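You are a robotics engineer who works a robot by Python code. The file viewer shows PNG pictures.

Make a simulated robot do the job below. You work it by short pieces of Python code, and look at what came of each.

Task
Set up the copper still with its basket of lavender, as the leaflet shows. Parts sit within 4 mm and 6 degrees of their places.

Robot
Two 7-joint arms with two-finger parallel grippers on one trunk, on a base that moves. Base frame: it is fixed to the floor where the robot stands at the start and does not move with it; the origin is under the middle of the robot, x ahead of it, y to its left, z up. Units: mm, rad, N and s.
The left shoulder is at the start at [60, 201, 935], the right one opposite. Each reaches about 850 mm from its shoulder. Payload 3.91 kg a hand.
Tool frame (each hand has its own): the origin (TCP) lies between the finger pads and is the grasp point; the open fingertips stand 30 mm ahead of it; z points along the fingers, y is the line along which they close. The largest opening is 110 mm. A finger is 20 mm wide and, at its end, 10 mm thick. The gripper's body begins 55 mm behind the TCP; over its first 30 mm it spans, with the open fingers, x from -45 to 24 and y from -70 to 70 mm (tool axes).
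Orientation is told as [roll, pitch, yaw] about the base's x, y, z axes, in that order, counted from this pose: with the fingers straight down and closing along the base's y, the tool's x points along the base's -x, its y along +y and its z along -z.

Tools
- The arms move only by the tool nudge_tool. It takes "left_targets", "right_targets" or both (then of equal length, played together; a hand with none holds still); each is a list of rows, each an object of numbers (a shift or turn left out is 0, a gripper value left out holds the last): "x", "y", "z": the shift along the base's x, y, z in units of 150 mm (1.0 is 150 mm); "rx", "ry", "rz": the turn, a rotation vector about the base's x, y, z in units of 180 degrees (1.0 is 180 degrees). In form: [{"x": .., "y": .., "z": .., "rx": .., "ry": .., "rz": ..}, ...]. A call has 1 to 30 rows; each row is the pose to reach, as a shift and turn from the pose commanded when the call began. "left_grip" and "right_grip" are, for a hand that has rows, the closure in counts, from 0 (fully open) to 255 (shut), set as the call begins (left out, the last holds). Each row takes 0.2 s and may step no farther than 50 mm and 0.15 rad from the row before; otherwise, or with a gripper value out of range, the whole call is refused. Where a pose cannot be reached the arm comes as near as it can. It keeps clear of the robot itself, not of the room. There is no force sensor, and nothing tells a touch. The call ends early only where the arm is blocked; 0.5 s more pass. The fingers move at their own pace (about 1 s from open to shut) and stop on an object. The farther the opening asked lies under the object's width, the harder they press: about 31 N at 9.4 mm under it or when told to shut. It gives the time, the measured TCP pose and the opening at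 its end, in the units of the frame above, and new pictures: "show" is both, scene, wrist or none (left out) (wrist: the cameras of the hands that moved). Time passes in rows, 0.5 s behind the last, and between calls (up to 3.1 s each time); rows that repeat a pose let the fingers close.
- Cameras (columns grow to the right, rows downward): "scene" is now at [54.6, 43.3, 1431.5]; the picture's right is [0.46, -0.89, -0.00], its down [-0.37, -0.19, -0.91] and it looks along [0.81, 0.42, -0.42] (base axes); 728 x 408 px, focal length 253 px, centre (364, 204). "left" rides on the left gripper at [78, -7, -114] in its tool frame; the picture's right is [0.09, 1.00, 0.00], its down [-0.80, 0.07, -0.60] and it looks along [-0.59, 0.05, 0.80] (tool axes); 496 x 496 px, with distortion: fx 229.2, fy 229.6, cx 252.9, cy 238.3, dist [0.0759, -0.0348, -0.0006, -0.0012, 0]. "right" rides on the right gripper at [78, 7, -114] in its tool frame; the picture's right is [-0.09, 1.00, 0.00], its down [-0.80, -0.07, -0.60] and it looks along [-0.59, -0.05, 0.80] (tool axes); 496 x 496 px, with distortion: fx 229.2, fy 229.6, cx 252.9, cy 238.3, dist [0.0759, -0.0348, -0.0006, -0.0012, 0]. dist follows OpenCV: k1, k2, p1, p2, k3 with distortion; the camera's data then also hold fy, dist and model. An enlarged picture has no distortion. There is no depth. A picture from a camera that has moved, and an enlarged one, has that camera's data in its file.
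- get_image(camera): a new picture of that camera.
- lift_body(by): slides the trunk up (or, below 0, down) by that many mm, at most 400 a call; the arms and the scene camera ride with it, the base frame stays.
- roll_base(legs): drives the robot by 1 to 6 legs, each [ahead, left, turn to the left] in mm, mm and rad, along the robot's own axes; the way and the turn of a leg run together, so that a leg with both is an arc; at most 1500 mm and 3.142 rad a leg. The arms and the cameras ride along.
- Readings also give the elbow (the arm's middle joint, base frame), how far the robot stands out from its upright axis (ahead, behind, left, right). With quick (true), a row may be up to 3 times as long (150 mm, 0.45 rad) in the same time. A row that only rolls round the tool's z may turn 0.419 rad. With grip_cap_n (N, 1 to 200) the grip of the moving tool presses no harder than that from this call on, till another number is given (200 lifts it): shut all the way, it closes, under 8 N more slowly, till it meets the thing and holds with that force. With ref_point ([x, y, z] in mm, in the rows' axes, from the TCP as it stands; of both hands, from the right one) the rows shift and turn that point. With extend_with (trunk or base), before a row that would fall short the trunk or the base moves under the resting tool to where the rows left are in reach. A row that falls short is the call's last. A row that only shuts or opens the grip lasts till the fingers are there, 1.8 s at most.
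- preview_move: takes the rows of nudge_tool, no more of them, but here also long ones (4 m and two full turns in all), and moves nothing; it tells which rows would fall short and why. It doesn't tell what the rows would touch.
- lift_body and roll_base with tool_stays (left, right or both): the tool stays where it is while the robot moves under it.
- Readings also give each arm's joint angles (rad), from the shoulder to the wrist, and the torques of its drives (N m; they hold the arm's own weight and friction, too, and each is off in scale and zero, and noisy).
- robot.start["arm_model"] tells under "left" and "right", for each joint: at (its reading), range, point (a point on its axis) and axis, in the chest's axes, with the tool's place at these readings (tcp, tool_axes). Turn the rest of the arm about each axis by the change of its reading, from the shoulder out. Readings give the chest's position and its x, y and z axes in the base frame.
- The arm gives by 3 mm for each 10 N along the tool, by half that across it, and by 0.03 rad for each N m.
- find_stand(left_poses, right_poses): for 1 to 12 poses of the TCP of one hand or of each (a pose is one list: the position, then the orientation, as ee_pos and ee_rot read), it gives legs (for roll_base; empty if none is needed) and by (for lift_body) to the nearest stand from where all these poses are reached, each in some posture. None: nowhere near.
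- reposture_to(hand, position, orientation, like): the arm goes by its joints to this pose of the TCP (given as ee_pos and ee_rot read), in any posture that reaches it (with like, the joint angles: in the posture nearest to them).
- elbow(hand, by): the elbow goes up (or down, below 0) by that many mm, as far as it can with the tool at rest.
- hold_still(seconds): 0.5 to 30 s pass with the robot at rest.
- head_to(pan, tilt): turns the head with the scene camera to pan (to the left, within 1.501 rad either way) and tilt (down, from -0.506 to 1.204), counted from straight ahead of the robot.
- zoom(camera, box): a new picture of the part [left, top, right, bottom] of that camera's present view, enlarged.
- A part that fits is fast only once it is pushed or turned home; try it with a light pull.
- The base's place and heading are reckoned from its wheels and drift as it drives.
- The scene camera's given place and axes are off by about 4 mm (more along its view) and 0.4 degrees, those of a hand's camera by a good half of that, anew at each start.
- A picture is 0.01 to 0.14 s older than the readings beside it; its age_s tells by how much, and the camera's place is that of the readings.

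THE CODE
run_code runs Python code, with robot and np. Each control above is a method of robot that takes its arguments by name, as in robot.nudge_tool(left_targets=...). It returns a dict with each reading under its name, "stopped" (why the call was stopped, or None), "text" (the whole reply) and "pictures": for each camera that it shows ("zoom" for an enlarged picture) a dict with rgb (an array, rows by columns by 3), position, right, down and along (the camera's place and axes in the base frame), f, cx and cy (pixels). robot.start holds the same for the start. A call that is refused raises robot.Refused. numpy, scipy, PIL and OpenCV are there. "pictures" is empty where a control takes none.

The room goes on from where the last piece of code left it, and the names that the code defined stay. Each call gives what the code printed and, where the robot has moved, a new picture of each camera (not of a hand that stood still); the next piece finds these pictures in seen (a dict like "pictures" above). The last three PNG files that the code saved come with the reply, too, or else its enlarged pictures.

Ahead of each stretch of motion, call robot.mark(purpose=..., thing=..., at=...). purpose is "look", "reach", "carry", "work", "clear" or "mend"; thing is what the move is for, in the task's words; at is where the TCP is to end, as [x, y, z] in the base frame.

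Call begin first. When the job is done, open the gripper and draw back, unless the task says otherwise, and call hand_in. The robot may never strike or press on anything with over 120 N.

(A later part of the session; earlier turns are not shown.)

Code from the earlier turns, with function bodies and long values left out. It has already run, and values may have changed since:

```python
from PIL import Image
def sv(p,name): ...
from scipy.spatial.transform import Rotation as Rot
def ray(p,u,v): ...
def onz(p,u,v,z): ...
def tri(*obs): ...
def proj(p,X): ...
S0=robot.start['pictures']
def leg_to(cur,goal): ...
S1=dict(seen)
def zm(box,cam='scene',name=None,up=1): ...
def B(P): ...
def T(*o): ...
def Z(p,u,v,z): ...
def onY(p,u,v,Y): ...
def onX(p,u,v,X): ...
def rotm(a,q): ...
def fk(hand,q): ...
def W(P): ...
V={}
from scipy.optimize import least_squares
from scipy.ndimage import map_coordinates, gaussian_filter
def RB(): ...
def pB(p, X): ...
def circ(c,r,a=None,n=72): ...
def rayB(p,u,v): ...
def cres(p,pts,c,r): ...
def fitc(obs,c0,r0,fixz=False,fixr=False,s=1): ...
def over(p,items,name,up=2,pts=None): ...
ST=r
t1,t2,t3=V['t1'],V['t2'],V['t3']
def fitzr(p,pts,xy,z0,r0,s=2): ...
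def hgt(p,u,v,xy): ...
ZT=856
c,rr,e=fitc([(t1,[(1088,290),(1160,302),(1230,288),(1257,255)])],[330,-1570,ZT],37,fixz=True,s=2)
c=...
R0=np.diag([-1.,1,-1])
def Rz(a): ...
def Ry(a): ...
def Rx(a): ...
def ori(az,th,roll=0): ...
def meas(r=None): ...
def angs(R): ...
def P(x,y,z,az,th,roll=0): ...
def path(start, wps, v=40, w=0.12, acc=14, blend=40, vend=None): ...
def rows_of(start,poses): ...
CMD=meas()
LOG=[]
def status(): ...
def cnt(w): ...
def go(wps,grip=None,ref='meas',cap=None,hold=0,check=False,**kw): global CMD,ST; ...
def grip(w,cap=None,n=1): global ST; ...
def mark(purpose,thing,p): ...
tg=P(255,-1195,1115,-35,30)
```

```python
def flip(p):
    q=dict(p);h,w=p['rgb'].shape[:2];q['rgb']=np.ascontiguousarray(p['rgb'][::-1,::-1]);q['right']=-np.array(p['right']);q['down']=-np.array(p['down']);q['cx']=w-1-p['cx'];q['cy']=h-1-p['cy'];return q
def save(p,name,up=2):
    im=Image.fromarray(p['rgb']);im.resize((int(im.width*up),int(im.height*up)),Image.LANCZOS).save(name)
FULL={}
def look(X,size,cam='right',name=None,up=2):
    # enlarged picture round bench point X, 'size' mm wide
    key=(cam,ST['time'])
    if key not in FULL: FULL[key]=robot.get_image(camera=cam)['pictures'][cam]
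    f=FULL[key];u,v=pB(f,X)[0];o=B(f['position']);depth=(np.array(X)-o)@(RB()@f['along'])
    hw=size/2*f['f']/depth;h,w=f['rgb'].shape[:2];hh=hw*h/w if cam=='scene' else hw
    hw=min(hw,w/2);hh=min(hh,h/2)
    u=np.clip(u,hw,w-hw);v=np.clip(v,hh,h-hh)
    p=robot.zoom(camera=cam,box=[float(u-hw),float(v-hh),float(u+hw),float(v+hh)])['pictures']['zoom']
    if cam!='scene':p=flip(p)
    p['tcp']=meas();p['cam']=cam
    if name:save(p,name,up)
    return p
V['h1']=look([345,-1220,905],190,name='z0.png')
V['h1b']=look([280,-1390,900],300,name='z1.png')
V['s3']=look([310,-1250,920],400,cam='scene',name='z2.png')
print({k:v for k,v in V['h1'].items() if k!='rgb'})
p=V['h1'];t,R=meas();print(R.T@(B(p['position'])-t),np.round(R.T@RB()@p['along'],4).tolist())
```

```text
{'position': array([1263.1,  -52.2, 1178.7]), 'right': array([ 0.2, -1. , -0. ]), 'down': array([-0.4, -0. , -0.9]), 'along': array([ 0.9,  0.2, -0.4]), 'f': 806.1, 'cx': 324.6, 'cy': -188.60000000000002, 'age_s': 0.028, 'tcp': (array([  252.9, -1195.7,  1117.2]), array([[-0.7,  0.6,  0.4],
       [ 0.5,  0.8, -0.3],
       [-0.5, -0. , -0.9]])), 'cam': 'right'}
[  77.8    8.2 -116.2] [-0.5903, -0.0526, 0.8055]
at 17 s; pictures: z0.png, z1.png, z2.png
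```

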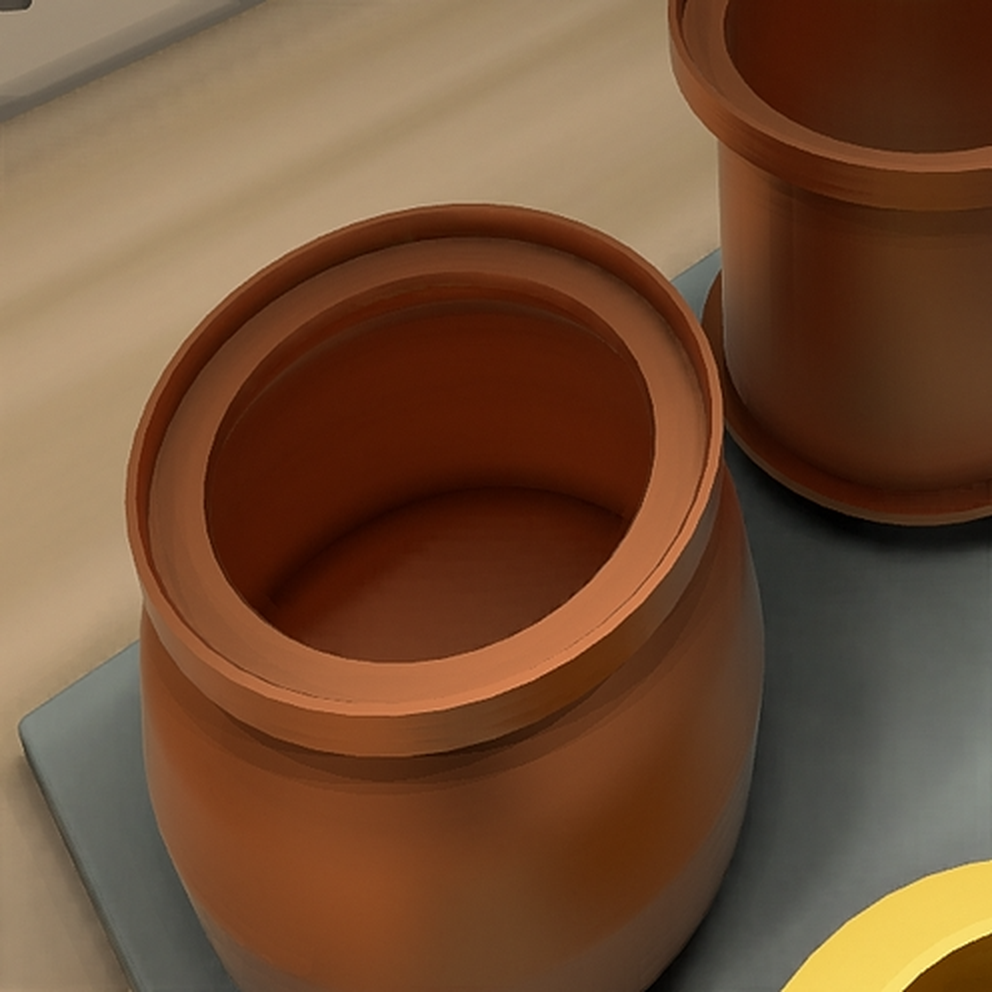

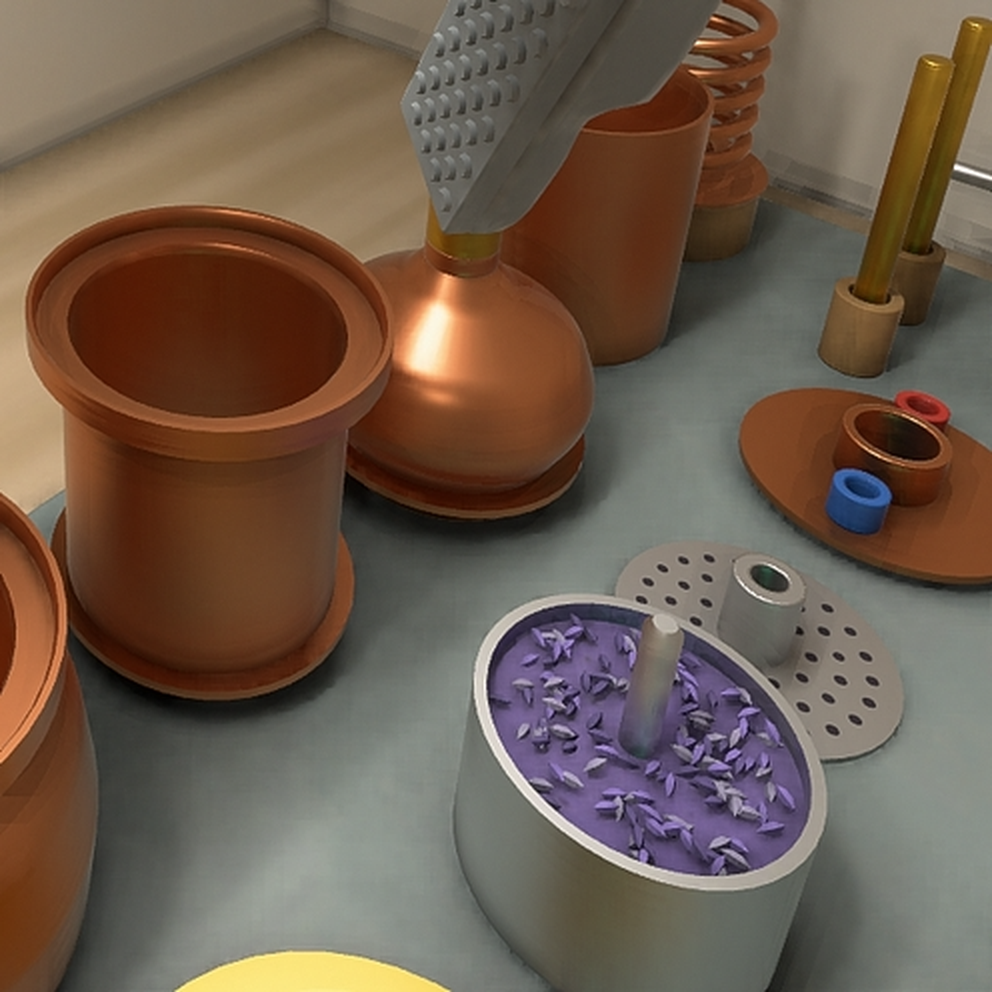

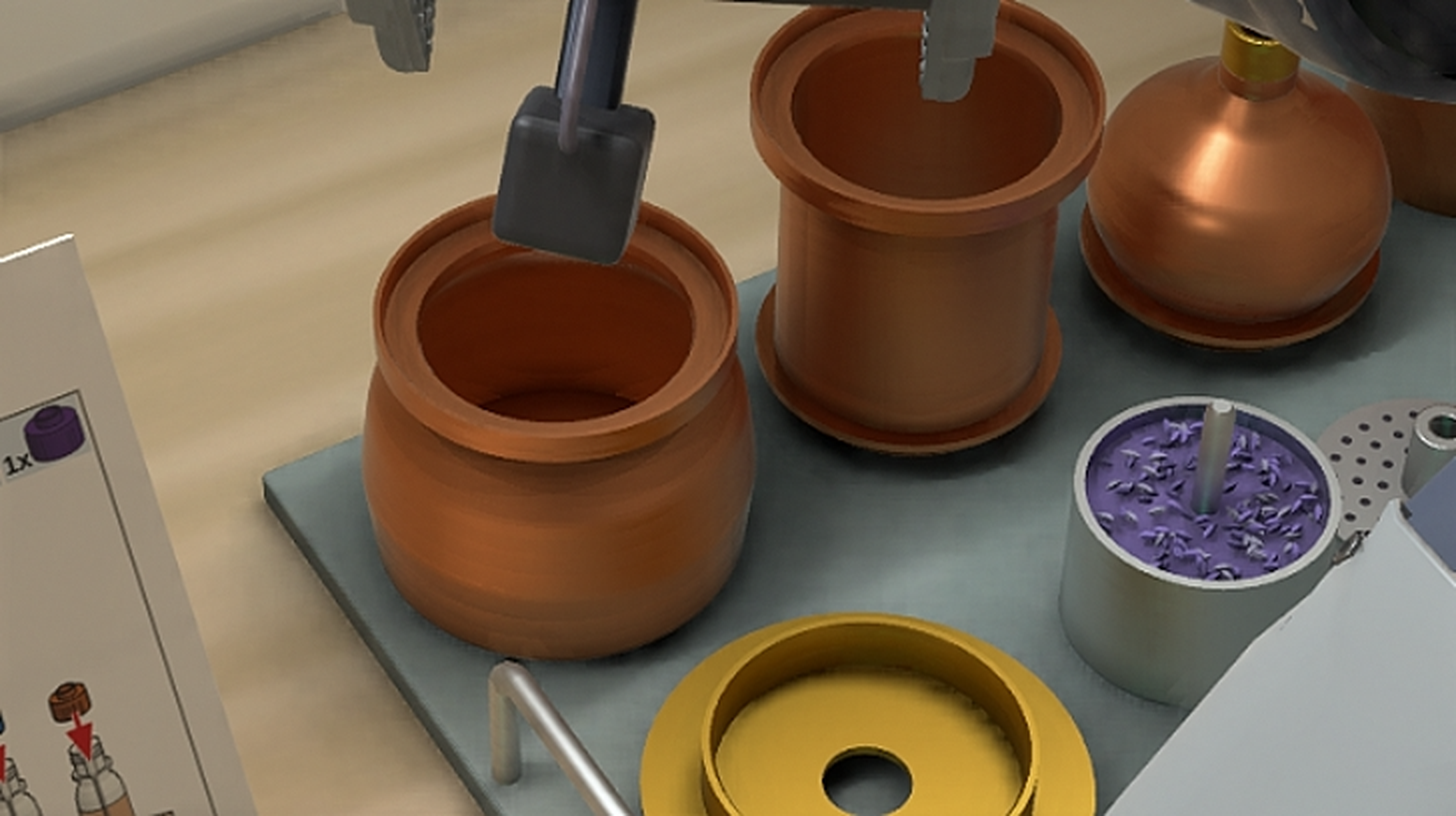

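```python
np.set_printoptions(precision=2,suppress=True,linewidth=160)
def camtool(p,pos,rot):
    R=Rot.from_euler('xyz',rot).as_matrix()@R0
    return R.T@(np.array(p['position'])-pos),np.round(R.T@np.array(p['along']),4).tolist(),np.round(R.T@np.array(p['right']),4).tolist()
print(camtool(S0['right'],[426.9,-316.2,1061.2],[.001,.001,0]))
print(camtool(S1['right'],[993.6,-98.2,1062.1],[0,.002,.85]))
print(camtool(V['rfull'],[1020.0,235.1,1260.9],[0,0,1.625]))
print(camtool(seen['right'],ST['right_ee_pos'],ST['right_ee_rot']))
for i in range(3):
    r=robot.get_image(camera='right');print(r['text'][:400], r['pictures']['right']['position'])
print(camtool(S0['left'],[360.7,356.3,1134.7],[-.001,.001,0]))
print(camtool(S1['left'],[442.1,294.7,1134.7],[-.001,.001,.851]))
print(camtool(V['lfull'],[350.8,131.3,1332.9],[.001,.003,1.624]))
def chest(r): return np.array(r['chest position']),np.array(r['chest axes']).T
c,A=chest(ST);t,R,_,_=fk('right',ST['right_joint angles']);print(c+A@t,ST['right_ee_pos'])
print(ST['text'])
```

```text
(array([  76.52,    6.82, -116.22]), [-0.5924, -0.0529, 0.8039], [-0.0888, 0.996, 0.0])
(array([  78.54,    6.41, -113.44]), [-0.5925, -0.0514, 0.8039], [-0.0864, 0.9962, -0.0001])
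(array([  78.08,    7.94, -115.6 ]), [-0.5925, -0.054, 0.8037], [-0.088, 0.9961, 0.002])
(array([  77.82,    8.21, -116.16]), [-0.5903, -0.0526, 0.8055], [-0.0879, 0.9962, 0.0005])
taken [1263.1  -52.2 1178.7]
taken [1263.1  -52.2 1178.7]
taken [1263.1  -52.2 1178.7]
(array([  80.32,   -6.42, -115.31]), [-0.5933, 0.0538, 0.8033], [0.0873, 0.9962, -0.0023])
(array([  79.78,   -6.79, -114.91]), [-0.5919, 0.0533, 0.8043], [0.0889, 0.9961, -0.0006])
(array([  78.46,   -5.54, -116.07]), [-0.5925, 0.0514, 0.8039], [0.0886, 0.996, 0.0016])
[1387.81  -31.54 1117.62] [1387.1, -30.8, 1117.2]
time: 16.6
left_ee_pos: [351.3, 131.8, 1334.0]
left_ee_rot: [0.001, 0.003, 1.624]
left_grip_width: 110.1
left_joint angles: [0.019, 0.005, -0.005, 1.257, -0.365, 1.854, -0.131]
left_joint torques: [-1.99, -5.19, 1.87, -5.28, -0.02, -0.14, 0.0]
left_elbow: [404.9, -165.5, 1452.6]
right_ee_pos: [1387.1, -30.8, 1117.2]
right_ee_rot: [-0.002, -0.525, 0.238]
right_grip_width: 109.8
right_joint angles: [-0.407, -0.506, -1.283, 1.798, -1.136, 0.866, 0.829]
right_joint torques: [1.6, 6.96, 4.05, -3.4, -0.21, -0.52, 0.07]
right_elbow: [1092.6, -282.1, 1394.5]
right joints allow a turn about the tool's z of: [2.793, -3.84]
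trunk travel left (down, up): [-580.0, 10.0]
robot x, y, heading: [727.2, -207.0, 1.623]
stands out: [404.0, 287.0, 426.0, 703.0]
chest position: [727.6, -209.1, 1135.2]
chest axes: [[-0.0526, 0.9986, -0.0004], [-0.9986, -0.0526, 0.0005], [0.0005, 0.0004, 1.0]]
head pan, tilt: [-1.3, 0.799]
at 17 s; pictures: none, as the robot has not moved
```

```python
def edges(p,c,r,win=4,rng=None,n=120,pol=0,sig=0.8,thr=3,chan=None):
    # rng: degrees, 0 = toward the camera, counter-clockwise from above
    o=B(p['position']);a0=np.arctan2(o[1]-c[1],o[0]-c[0])
    a=np.linspace(-180,180,n,endpoint=False)
    if rng is not None: a=np.array([x for x in a if any(((x-lo)%360)<=((hi-lo)%360 or 360) for lo,hi in rng)])
    a=a0+np.radians(a);U=pB(p,circ(c,r,a));U2=pB(p,circ(c,r,a+0.01));Uo=pB(p,circ(c,r+0.2,a))
    im=p['rgb'].astype(float)
    if chan is not None: im=(im@np.array(chan,float))[...,None]
    im=gaussian_filter(im,(sig,sig,0));h,w=im.shape[:2];out=[];s=np.arange(-win-1,win+1.01,0.25)
    for u,u2,uo in zip(U,U2,Uo):
        t=u2-u;t/=np.linalg.norm(t);nn=np.array([-t[1],t[0]]);nn*=np.sign(nn@(uo-u))
        if not(win+3<u[0]<w-win-3 and win+3<u[1]<h-win-3):continue
        pr=0
        for k in(-1.5,0,1.5):
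            q=u+k*t+s[:,None]*nn
            pr=pr+np.stack([map_coordinates(im[...,j],[q[:,1],q[:,0]],order=1) for j in range(im.shape[2])],1)/3
        g=(pr[4:]-pr[:-4]);sc=s[2:-2]
        m=np.linalg.norm(g,axis=1) if pol==0 else pol*g.sum(1)/np.sqrt(g.shape[1])
        i=np.argmax(m)
        if m[i]<thr or i<2 or i>len(m)-3:continue
        lo,hi=max(0,i-4),min(len(m),i+5);ww=np.clip(m[lo:hi]-0.6*m[i],0,None)
        out.append(u+nn*(ww@sc[lo:hi]/ww.sum()))
    return np.array(out)
def refine(ps,c,r,wins=(6,3,2),fixz=False,fixr=False,**kw):
    if isinstance(ps,dict):ps=[ps]
    for w in wins:
        obs=[(p,edges(p,c,r,win=w,**kw)) for p in ps]
        c,r,e=fitc(obs,c,r,fixz=fixz,fixr=fixr)
    return c,r,e,obs
h1,s3=V['h1'],V['s3']
c,rr,e=fitc([(h1,[(125,510),(200,322),(470,204),(670,285),(722,420),(620,622),(380,716),(190,645)])],[345,-1220,938],49,fixz=True,s=2);print(c,rr,e)
c,rr,e,ob=refine(h1,c,rr,wins=(2,1.5),fixz=True);print(c,rr,e,len(ob[0][1]))
cb,rb,e=fitc([(h1,[(205,500),(260,355),(460,272),(600,315),(655,425),(590,578),(395,662),(250,605)])],[345,-1220,932],38,fixz=True,s=2)
cb,rb,e,ob2=refine(h1,cb,rb,wins=(2,1.5),fixz=True);print(cb,rb,e)
c2,r2,e=fitc([(s3,[(374,315),(420,230),(470,199),(680,218),(738,305),(690,392),(555,441),(420,397)])],[345,-1220,938],49,fixz=True,s=2);print(c2,r2,e)
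print('both',fitc([ob[0],(s3,np.array([(374,315),(420,230),(470,199),(680,218),(738,305),(690,392),(555,441),(420,397)])/2)],c,rr))
over(h1,[circ(c,rr),circ(cb,rb)],'z0.png',pts=ob[0][1])
fa=flip(robot.zoom(camera='right',box=[120,175,210,265])['pictures']['zoom']);fb=flip(robot.zoom(camera='right',box=[315,165,405,255])['pictures']['zoom'])
save(fa,'z1.png');save(fb,'z2.png')
```

```text
[  343.82 -1208.56   938.  ] 51.539545774857 0.15329000411367524
[  344.   -1208.64   938.  ] 51.69911615915183 0.07264155419987965 119
[  343.76 -1208.48   932.  ] 39.590073617957536 0.09484248400843337
[  352.16 -1219.68   938.  ] 50.266186620154876 0.5186063121260713
both (array([  314.88, -1194.56,   975.04]), np.float64(43.7551349932976), 1.1629546267895472)
at 17 s; pictures: z0.png, z1.png, z2.png
```

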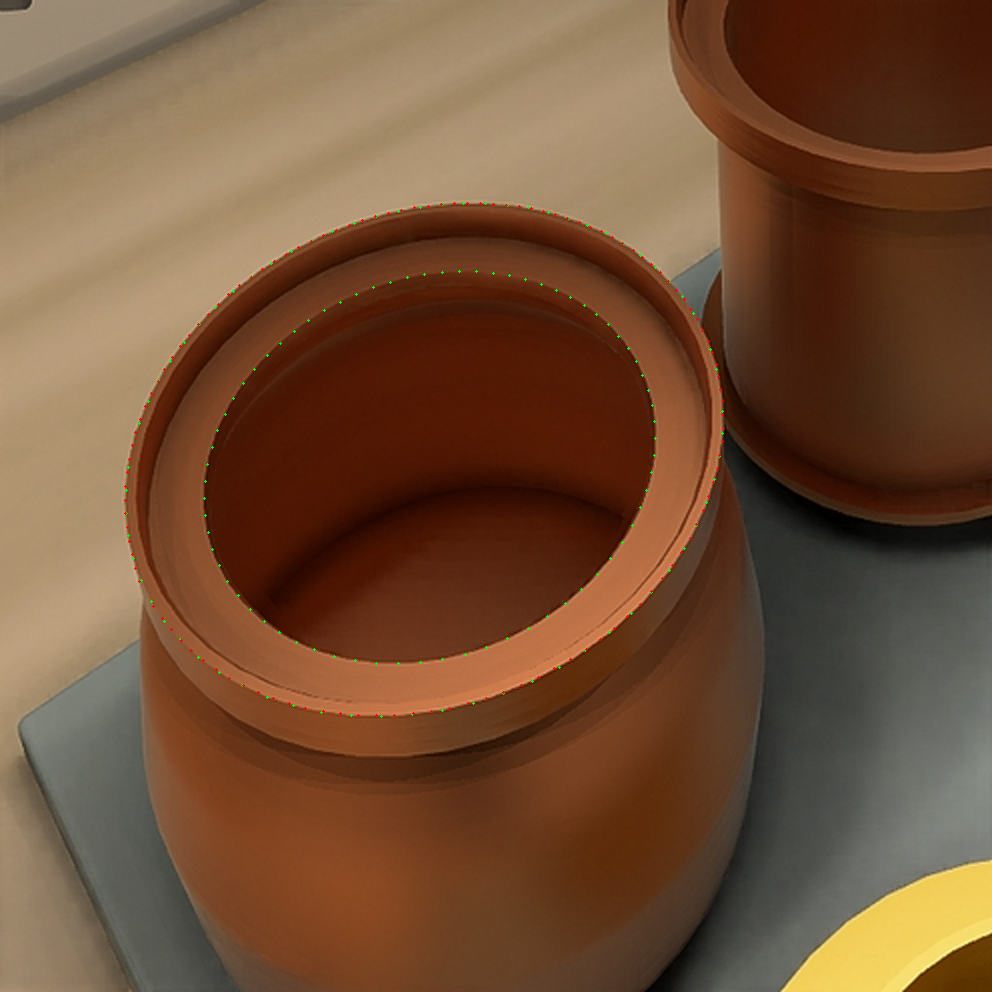

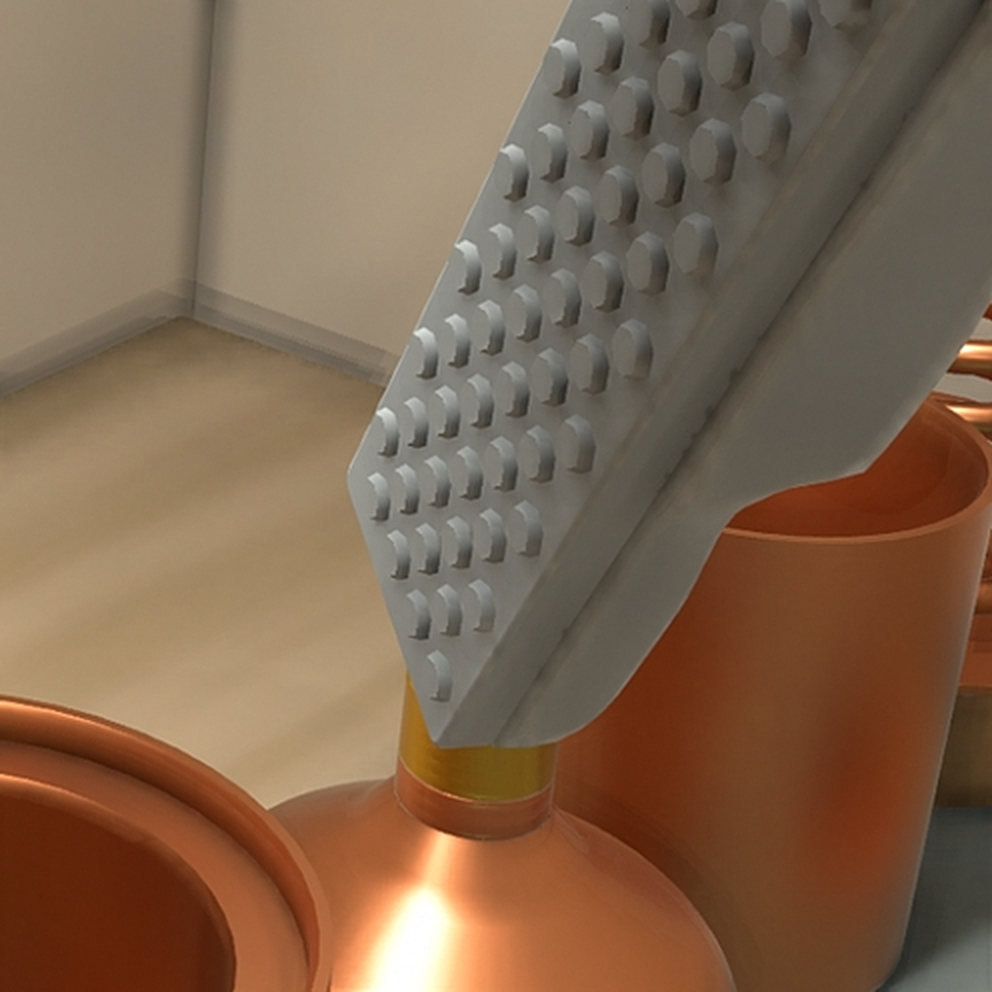

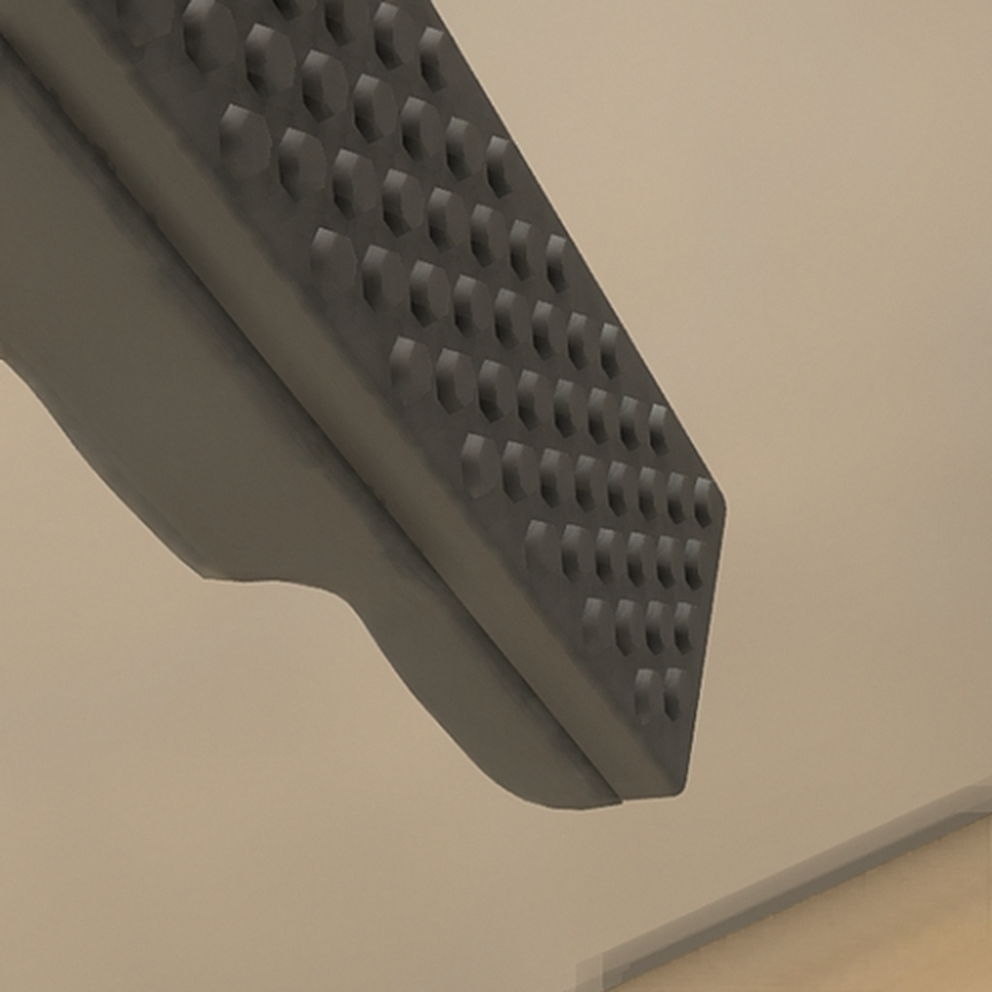

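```python
CT=np.array([78.,7.,-114.])
al=np.array([-0.5922,-0.0527,0.8041]);al/=np.linalg.norm(al);rt=np.array([-0.0883,0.9961,0.]);rt-=al*(rt@al);rt/=np.linalg.norm(rt);dn=np.cross(al,rt)
CR=np.stack([rt,dn,al],1)  # camera axes in tool frame (unflipped)
def rayT(p,u,v):
    x=-(u-p['cx'])/p['f'];y=-(v-p['cy'])/p['f'];d=CR@np.array([x,y,1]);return d/np.linalg.norm(d)
for p,u,v in[(fa,437,746),(fa,347,478),(fb,686,796),(fb,727,503)]:
    d=rayT(p,u/2,v/2);print(CT+d*(30-CT[2])/d[2])
# long edges of the pads: plane y=+-55.5
for p,u,v,y in[(fa,570,0,-55.5),(fa,347,478,-55.5),(fa,437,746,-55.5),(fa,890,50,-55.5),(fb,435,0,55.5),(fb,727,503,55.5),(fb,686,796,55.5),(fb,100,50,55.5)]:
    d=rayT(p,u/2,v/2);print(CT+d*(y-CT[1])/d[1])
```

```text
[ 11.69 -55.15  30.  ]
[ -8.04 -55.02  30.  ]
[11.93 59.64 30.  ]
[-8.01 59.77 30.  ]
[ -9.12 -55.5  -15.19]
[ -8.7  -55.5   31.11]
[ 11.31 -55.5   30.82]
[ 12.01 -55.5  -34.69]
[ -1.63  55.5  -26.41]
[-1.05 55.5  18.36]
[17.12 55.5  18.68]
[ 17.7   55.5  -46.25]
at 17 s; pictures: none, as the robot has not moved
```

```python
CAL={'right':np.array([-1.9,-2.3,0,0,0,0.]),'scene':np.zeros(6)}  # right: tool-frame shift, rotvec(mrad); scene: camera-frame
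def cal(p,x=None,dp=None):
    if 'raw' not in p: p['raw']={k:np.array(p[k],float) for k in('position','right','down','along')}
    cam=p.get('cam','scene');x=CAL[cam] if x is None else x;w=p['raw']
    A=np.stack([w['right'],w['down'],w['along']],1)
    if cam=='right':
        s=-1 if p.get('flipped',True) else 1
        F=(A*np.array([s,s,1]))@CR.T   # tool axes in base frame
    else:F=A
    pos=w['position']+F@x[:3];A=F@Rot.from_rotvec(x[3:]/1000).as_matrix()@F.T@A
    if dp is not None: pos=pos+dp[:3];A=Rot.from_rotvec(dp[3:]/1000).as_matrix()@A
    p['position']=pos;p['right'],p['down'],p['along']=A.T
    return p
_look=look
def look(X,size,cam='right',name=None,up=2):
    p=cal(_look(X,size,cam,name,up));p['cmd']=CMD;p['t']=ST['time'];return p
cal(h1);cal(V['h1b']);h1['t']=V['h1b']['t']=ST['time'];h1['cmd']=V['h1b']['cmd']=CMD
c,rr,e,ob=refine(h1,c+[0,-2,0],rr,wins=(6,2,1.5),fixz=True);print(c,rr,e)
def grasp(c,az,th,dz=0,dx=0):
    R=ori(az,th);return (np.array(c,float)-R[:,2]*dz-R[:,0]*dx,R)
def back(g,d): return (g[0]-g[1][:,2]*d,g[1])
def up(g,d): return (g[0]+[0,0,d],g[1])
def sh(g,*d): return (g[0]+np.array(d,float),g[1])
G=grasp([c[0],c[1],934],-35,30,16);print(G[0])
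go([back(G,42)],ref='cmd')
V['h2']=look([c[0],c[1],930],170,name='z0.png')
V['h2b']=look([320,-1370,910],280,name='z1.png')
```

```text
[  344.74 -1211.84   938.  ] 51.90021214867199 0.07391572606069104
[  338.19 -1207.25   947.86]
t 18.5 tcp [  320.85 -1193.96   983.6 ] az,tilt,roll [-35.01, 29.85, -0.1] err [-0.14  1.24 -0.63] w 109.8 elbow [  -30.03 -1179.9   1319.5 ] q [-1.038, -0.672, -1.923, 1.696, -1.522, 0.726, 1.143] chest z 1135.3 stopped None
at 18 s; pictures: scene, right, z0.png, z1.png
```

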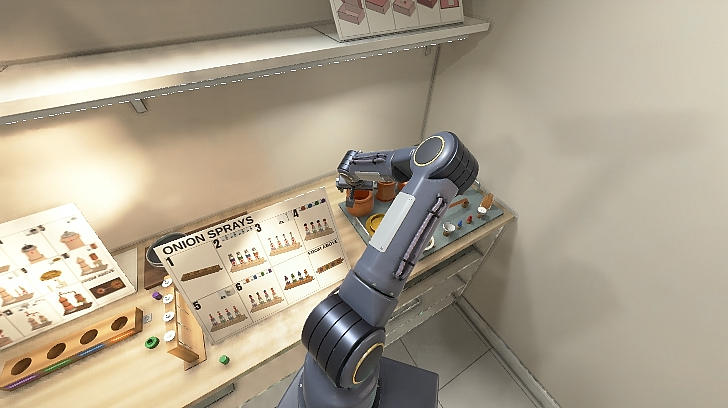

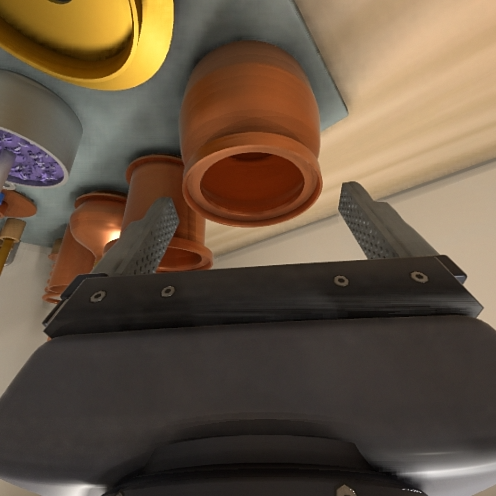

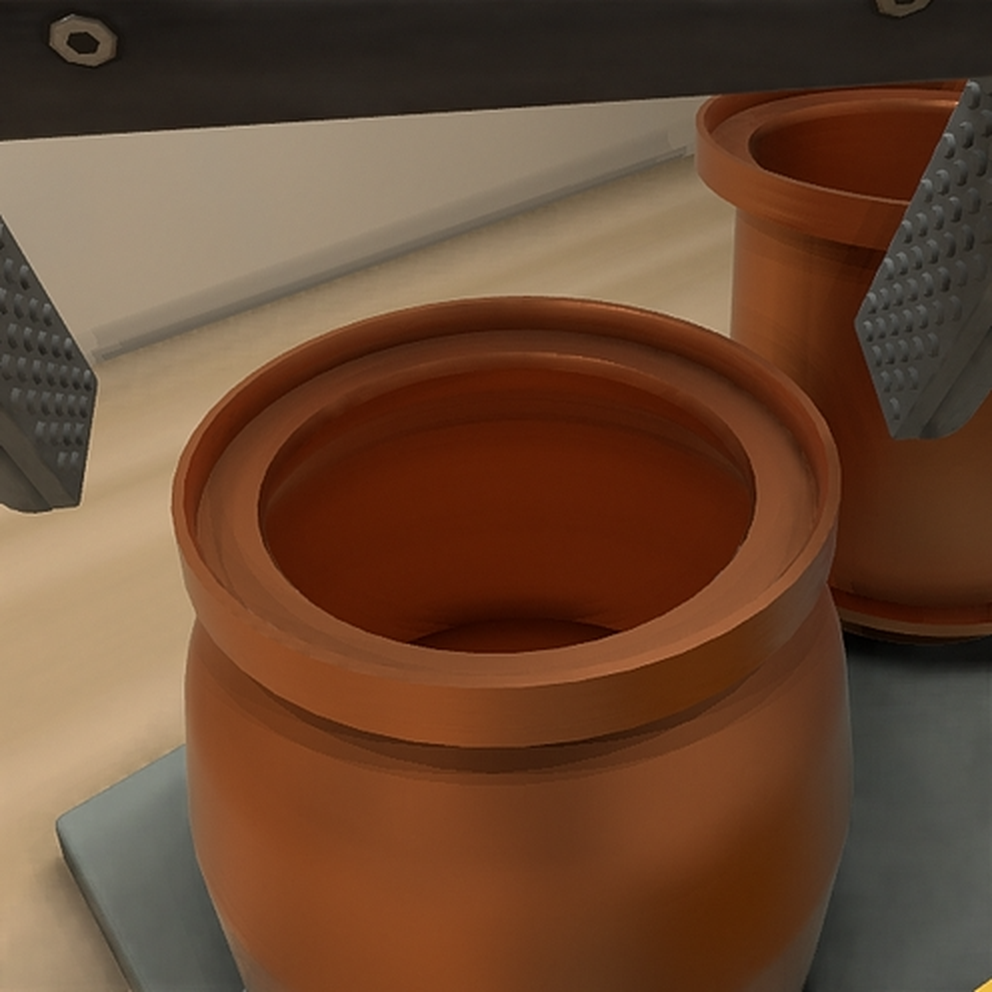

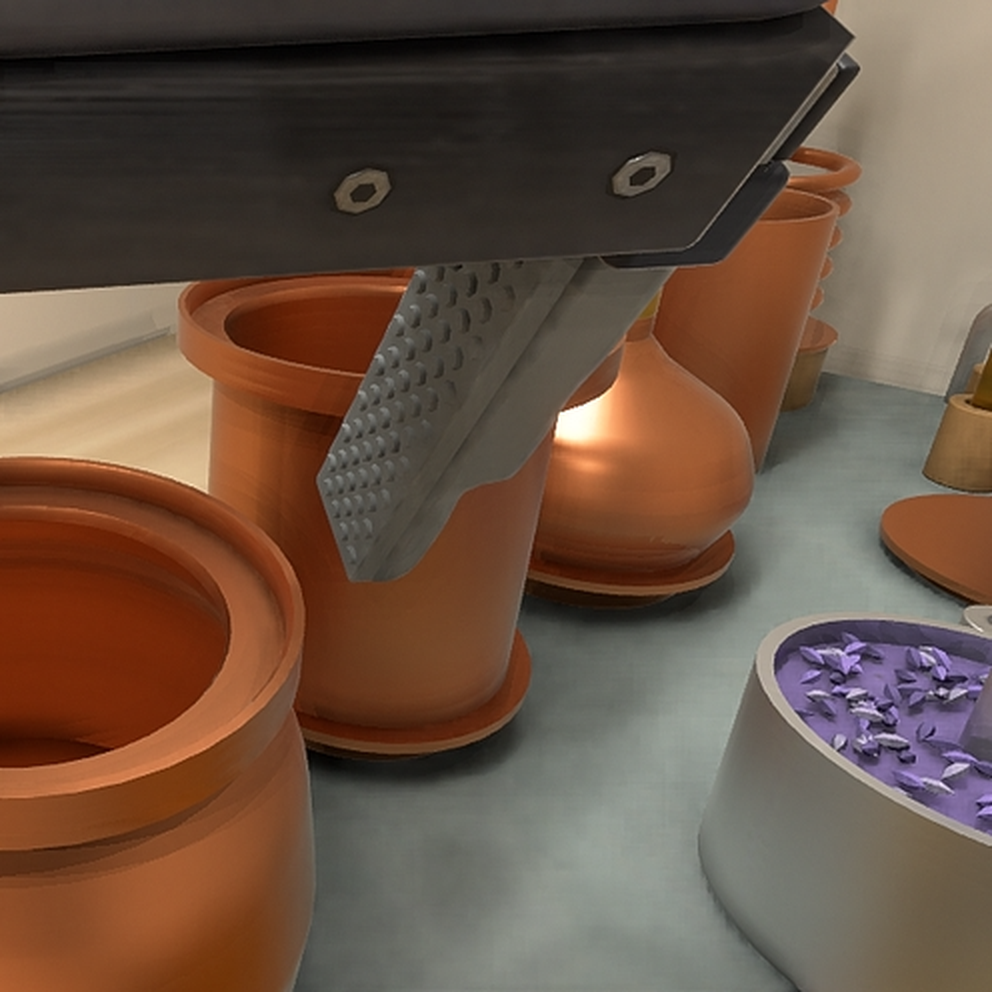

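```python
h2=V['h2']
c2,r2,e=fitc([(h2,[(171,510),(250,375),(520,295),(760,355),(840,480),(770,605),(480,687),(250,630)])],c,rr,fixz=True,s=2)
c2,r2,e,ob2=refine(h2,c2,r2,wins=(2,1.5),fixz=True);print(c2,r2,e)
cc,r3,e=fitc([ob[0],ob2[0]],c2,r2);print('both',cc,r3,e)
for z in (934,936,938,940,942): print(z,fitc(ob,[*c[:2],z],rr,fixz=True),fitc(ob2,[*c[:2],z],rr,fixz=True))
for p in(h1,h2):
    s=-1;A=np.stack([p['raw'][k] for k in('right','down','along')],1)*[s,s,1];F=RB()@A@CR.T
    print('tcp from cam',B(p['raw']['position'])-F@CT,angs(F),'cmd',p['cmd'][0],'meas',p['tcp'][0])
c_,A=chest(ST);t,R,_,_=fk('right',ST['right_joint angles']);print(B(c_+A@t),angs(RB()@A@R))
```

```text
[  350.24 -1221.5    938.  ] 55.80787950775611 0.11308798303831923
both [  331.99 -1206.13   953.92] 48.22213975934088 0.5553321382608013
934 (array([  347.89, -1213.36,   934.  ]), np.float64(52.75925963361938), 0.07513983031523662) (array([  354.95, -1225.16,   934.  ]), np.float64(57.87382096286554), 0.11727661399133205)
936 (array([  346.31, -1212.6 ,   936.  ]), np.float64(52.32973604824274), 0.07452777391919464) (array([  352.59, -1223.33,   936.  ]), np.float64(56.8408505882505), 0.11518227796036515)
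938 (array([  344.74, -1211.84,   938.  ]), np.float64(51.90021214867199), 0.07391572606069102) (array([  350.24, -1221.5 ,   938.  ]), np.float64(55.80787950683663), 0.1130879888257065)
940 (array([  343.17, -1211.08,   940.  ]), np.float64(51.47068793398461), 0.07330368667147748) (array([  347.88, -1219.67,   940.  ]), np.float64(54.77490767021542), 0.11099374658502822)
942 (array([  341.6 , -1210.31,   942.  ]), np.float64(51.04116340325159), 0.0726916556788563) (array([  345.53, -1217.84,   942.  ]), np.float64(53.74193503289971), 0.1088995515958152)
tcp from cam [  252.7  -1194.12  1118.87] [-34.93  29.95  -0.12] cmd [  255. -1195.  1115.] meas [  252.87 -1195.72  1117.2 ]
tcp from cam [  320.8  -1196.95   985.07] [-35.01  29.85  -0.07] cmd [  320.99 -1195.2    984.23] meas [  320.85 -1193.96   983.6 ]
[  321.23 -1197.44   984.65] [-34.92  30.01  -0.04]
at 18 s; pictures: none, as the robot has not moved
```

```python
h1b,h2b=V['h1b'],V['h2b']
print('tray corner',T((h1,9,361),(h2,27.5,411)),T((h1,9,361),(h2,27.5,411),(s3,131.5,239.5)))
print('wall corner',T((h1b,326/2,27/2),(t3,487/2,133/2)))
A1=(h1b,[(27,320),(70,248),(205,206),(335,245),(393,330),(340,408),(230,433),(90,400)])
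A2=(h2,[(696,135),(720,95),(760,178),(850,197),(895,201)])
A3=(h2b,[(177,305),(200,280),(250,358),(340,377),(300,269)])
print('col top',fitc([A1,A2,A3],[345,-1335,970],49.2,s=2),fitc([A1],[345,-1335,970],49.2,fixr=True,s=2))
print('col foot',fitc([(h1b,[(354,600),(325,655),(215,692),(110,665),(340,540)]),(h2b,[(531,675),(490,725),(400,744),(320,737),(520,635)])],[345,-1335,875],46,s=2))
print('basket top',fitc([(h1b,[(471,680),(500,612),(580,593),(720,655),(826,810),(800,868),(730,889),(560,825)]),(h2b,[(755,665),(790,622),(860,613),(960,628),(820,757),(950,835)])],[220,-1350,915],35,s=2))
```

```text
tray corner (array([  392.13, -1142.93,   868.88]), [1.2, 1.2]) (array([  385.43, -1142.18,   877.97]), [1.0, 2.0, 1.6])
wall corner (array([  617.46, -1756.98,   830.14]), [2.3, 2.3])
col top (array([  335.93, -1325.78,   973.23]), np.float64(48.15256827584151), 0.9595972376688451) (array([  339.01, -1328.9 ,   970.11]), 49.2, 0.6570872520604207)
col foot (array([  334.52, -1322.18,   884.93]), np.float64(44.40933809552028), 0.5279145741751279)
basket top (array([  217.54, -1340.84,   916.4 ]), np.float64(35.58453303279599), 0.7905903532979794)
at 18 s; pictures: none, as the robot has not moved
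```

```python
def tcpcam(p):
    A=np.stack([p['raw'][k] for k in('right','down','along')],1)*[-1,-1,1];F=RB()@A@CR.T
    return B(p['raw']['position'])-F@CT,F
def tocmd(p):
    cal(p);t,F=tcpcam(p);p['position']=p['position']+RB().T@(p['cmd'][0]-t);return p
def look(X,size,cam='right',name=None,up=2):
    p=cal(_look(X,size,cam,name,up));p['cmd']=CMD;p['t']=ST['time'];p['w']=ST['right_grip_width']
    if cam=='right':tocmd(p)
    PICS.append(p);return p
PICS=[]
tocmd(h2);c,rr,e=fitc(ob2,[335,-1209,950],49.2,fixr=True);print(c,rr,e)
G=grasp(c+[0,0,-4],-35,30,16);print(G[0])
go([G],ref='cmd',v=20)
grip(0,cap=30)
V['h3']=look(c,170,name='z0.png')
```

```text
[  335.36 -1208.05   949.96] 49.2 0.09968801050915846
[  328.81 -1203.46   959.81]
t 20.1 tcp [  328.04 -1204.82   958.7 ] az,tilt,roll [-34.89, 29.85, -0.1] err [-0.76 -1.36 -1.11] w 109.8 elbow [  -18.72 -1190.59  1301.7 ] q [-1.082, -0.737, -1.976, 1.658, -1.587, 0.712, 1.161] chest z 1135.3 stopped None
t 21.2 tcp [  328.55 -1204.64   958.8 ] az,tilt,roll [-34.95, 29.85, -0.2] err [-0.26 -1.18 -1.01] w 98.0 elbow [  -15.5  -1191.21  1301.  ] q [-1.086, -0.737, -1.976, 1.655, -1.583, 0.716, 1.159] chest z 1135.3 stopped None
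at 21 s; pictures: scene, right, z0.png
```

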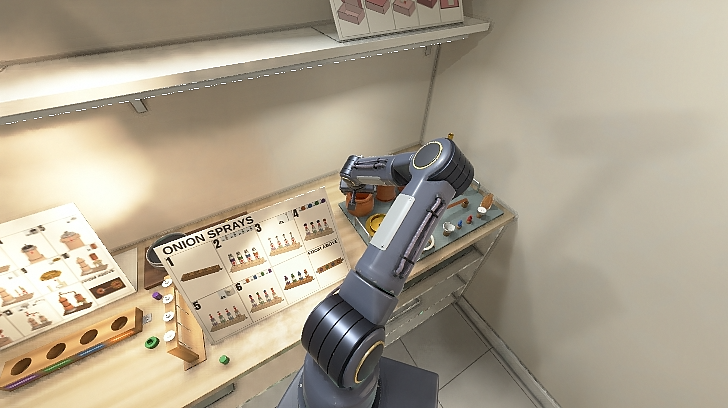

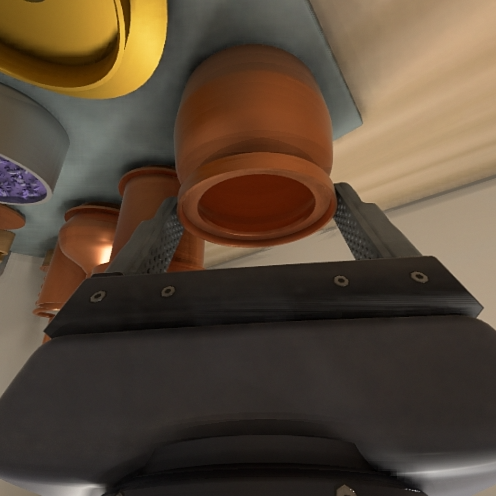

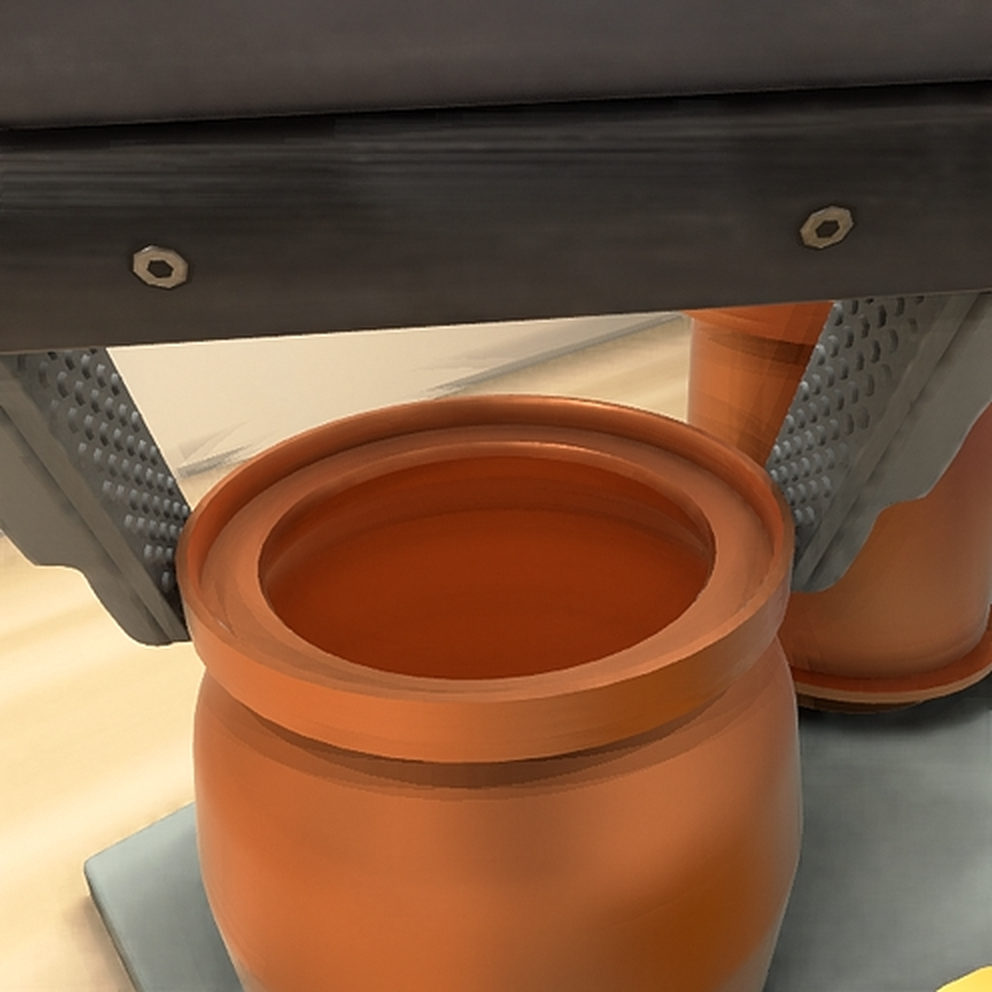

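```python
h3=V['h3']
c3,r3,e=fitc([(h3,[(176,565),(250,455),(500,394),(720,445),(795,535),(740,635),(470,702),(250,665)])],c,49.2,fixr=True,s=2)
c3,r3,e,ob3=refine(h3,c3,49.2,wins=(2,1.5),fixr=True);print(c3,e,'tool',CMD[1].T@(c3-CMD[0]))
print(fitc([ob[0],ob2[0],ob3[0]],c3,49.2), fitc([ob2[0],ob3[0]],c3,49.2))
mark('carry','copper pot onto the heater',[443,-568,1010])
go([up(CMD,70),P(390,-1130,1085,-28,30),P(420,-900,1095,-5,30),P(425,-700,1085,10,30)],ref='cmd',blend=[45,80,80])
V['p1']=look([450,-590,930],260,name='z0.png')
V['p1b']=look(CMD[0]+[0,0,-50],180,name='z1.png')
```

```text
[  335.75 -1208.25   950.04] 0.1723911351688754 tool [-2.42  0.05 12.68]
(array([  334.69, -1207.31,   950.62]), np.float64(48.97821079527772), 0.2380807739327221) (array([  334.1 , -1207.06,   951.05]), np.float64(48.59324478210097), 0.14821421518882616)
t 25.4 tcp [ 424.39 -699.4  1086.7 ] az,tilt,roll [10.08, 29.79, 0.0] err [-0.61  0.6   1.7 ] w 98.0 elbow [ 170.22 -991.97 1259.9 ] q [-2.258, -0.904, -1.901, 1.307, -1.599, 1.265, 0.953] chest z 1135.4 stopped None
at 25 s; pictures: scene, right, z0.png, z1.png
```

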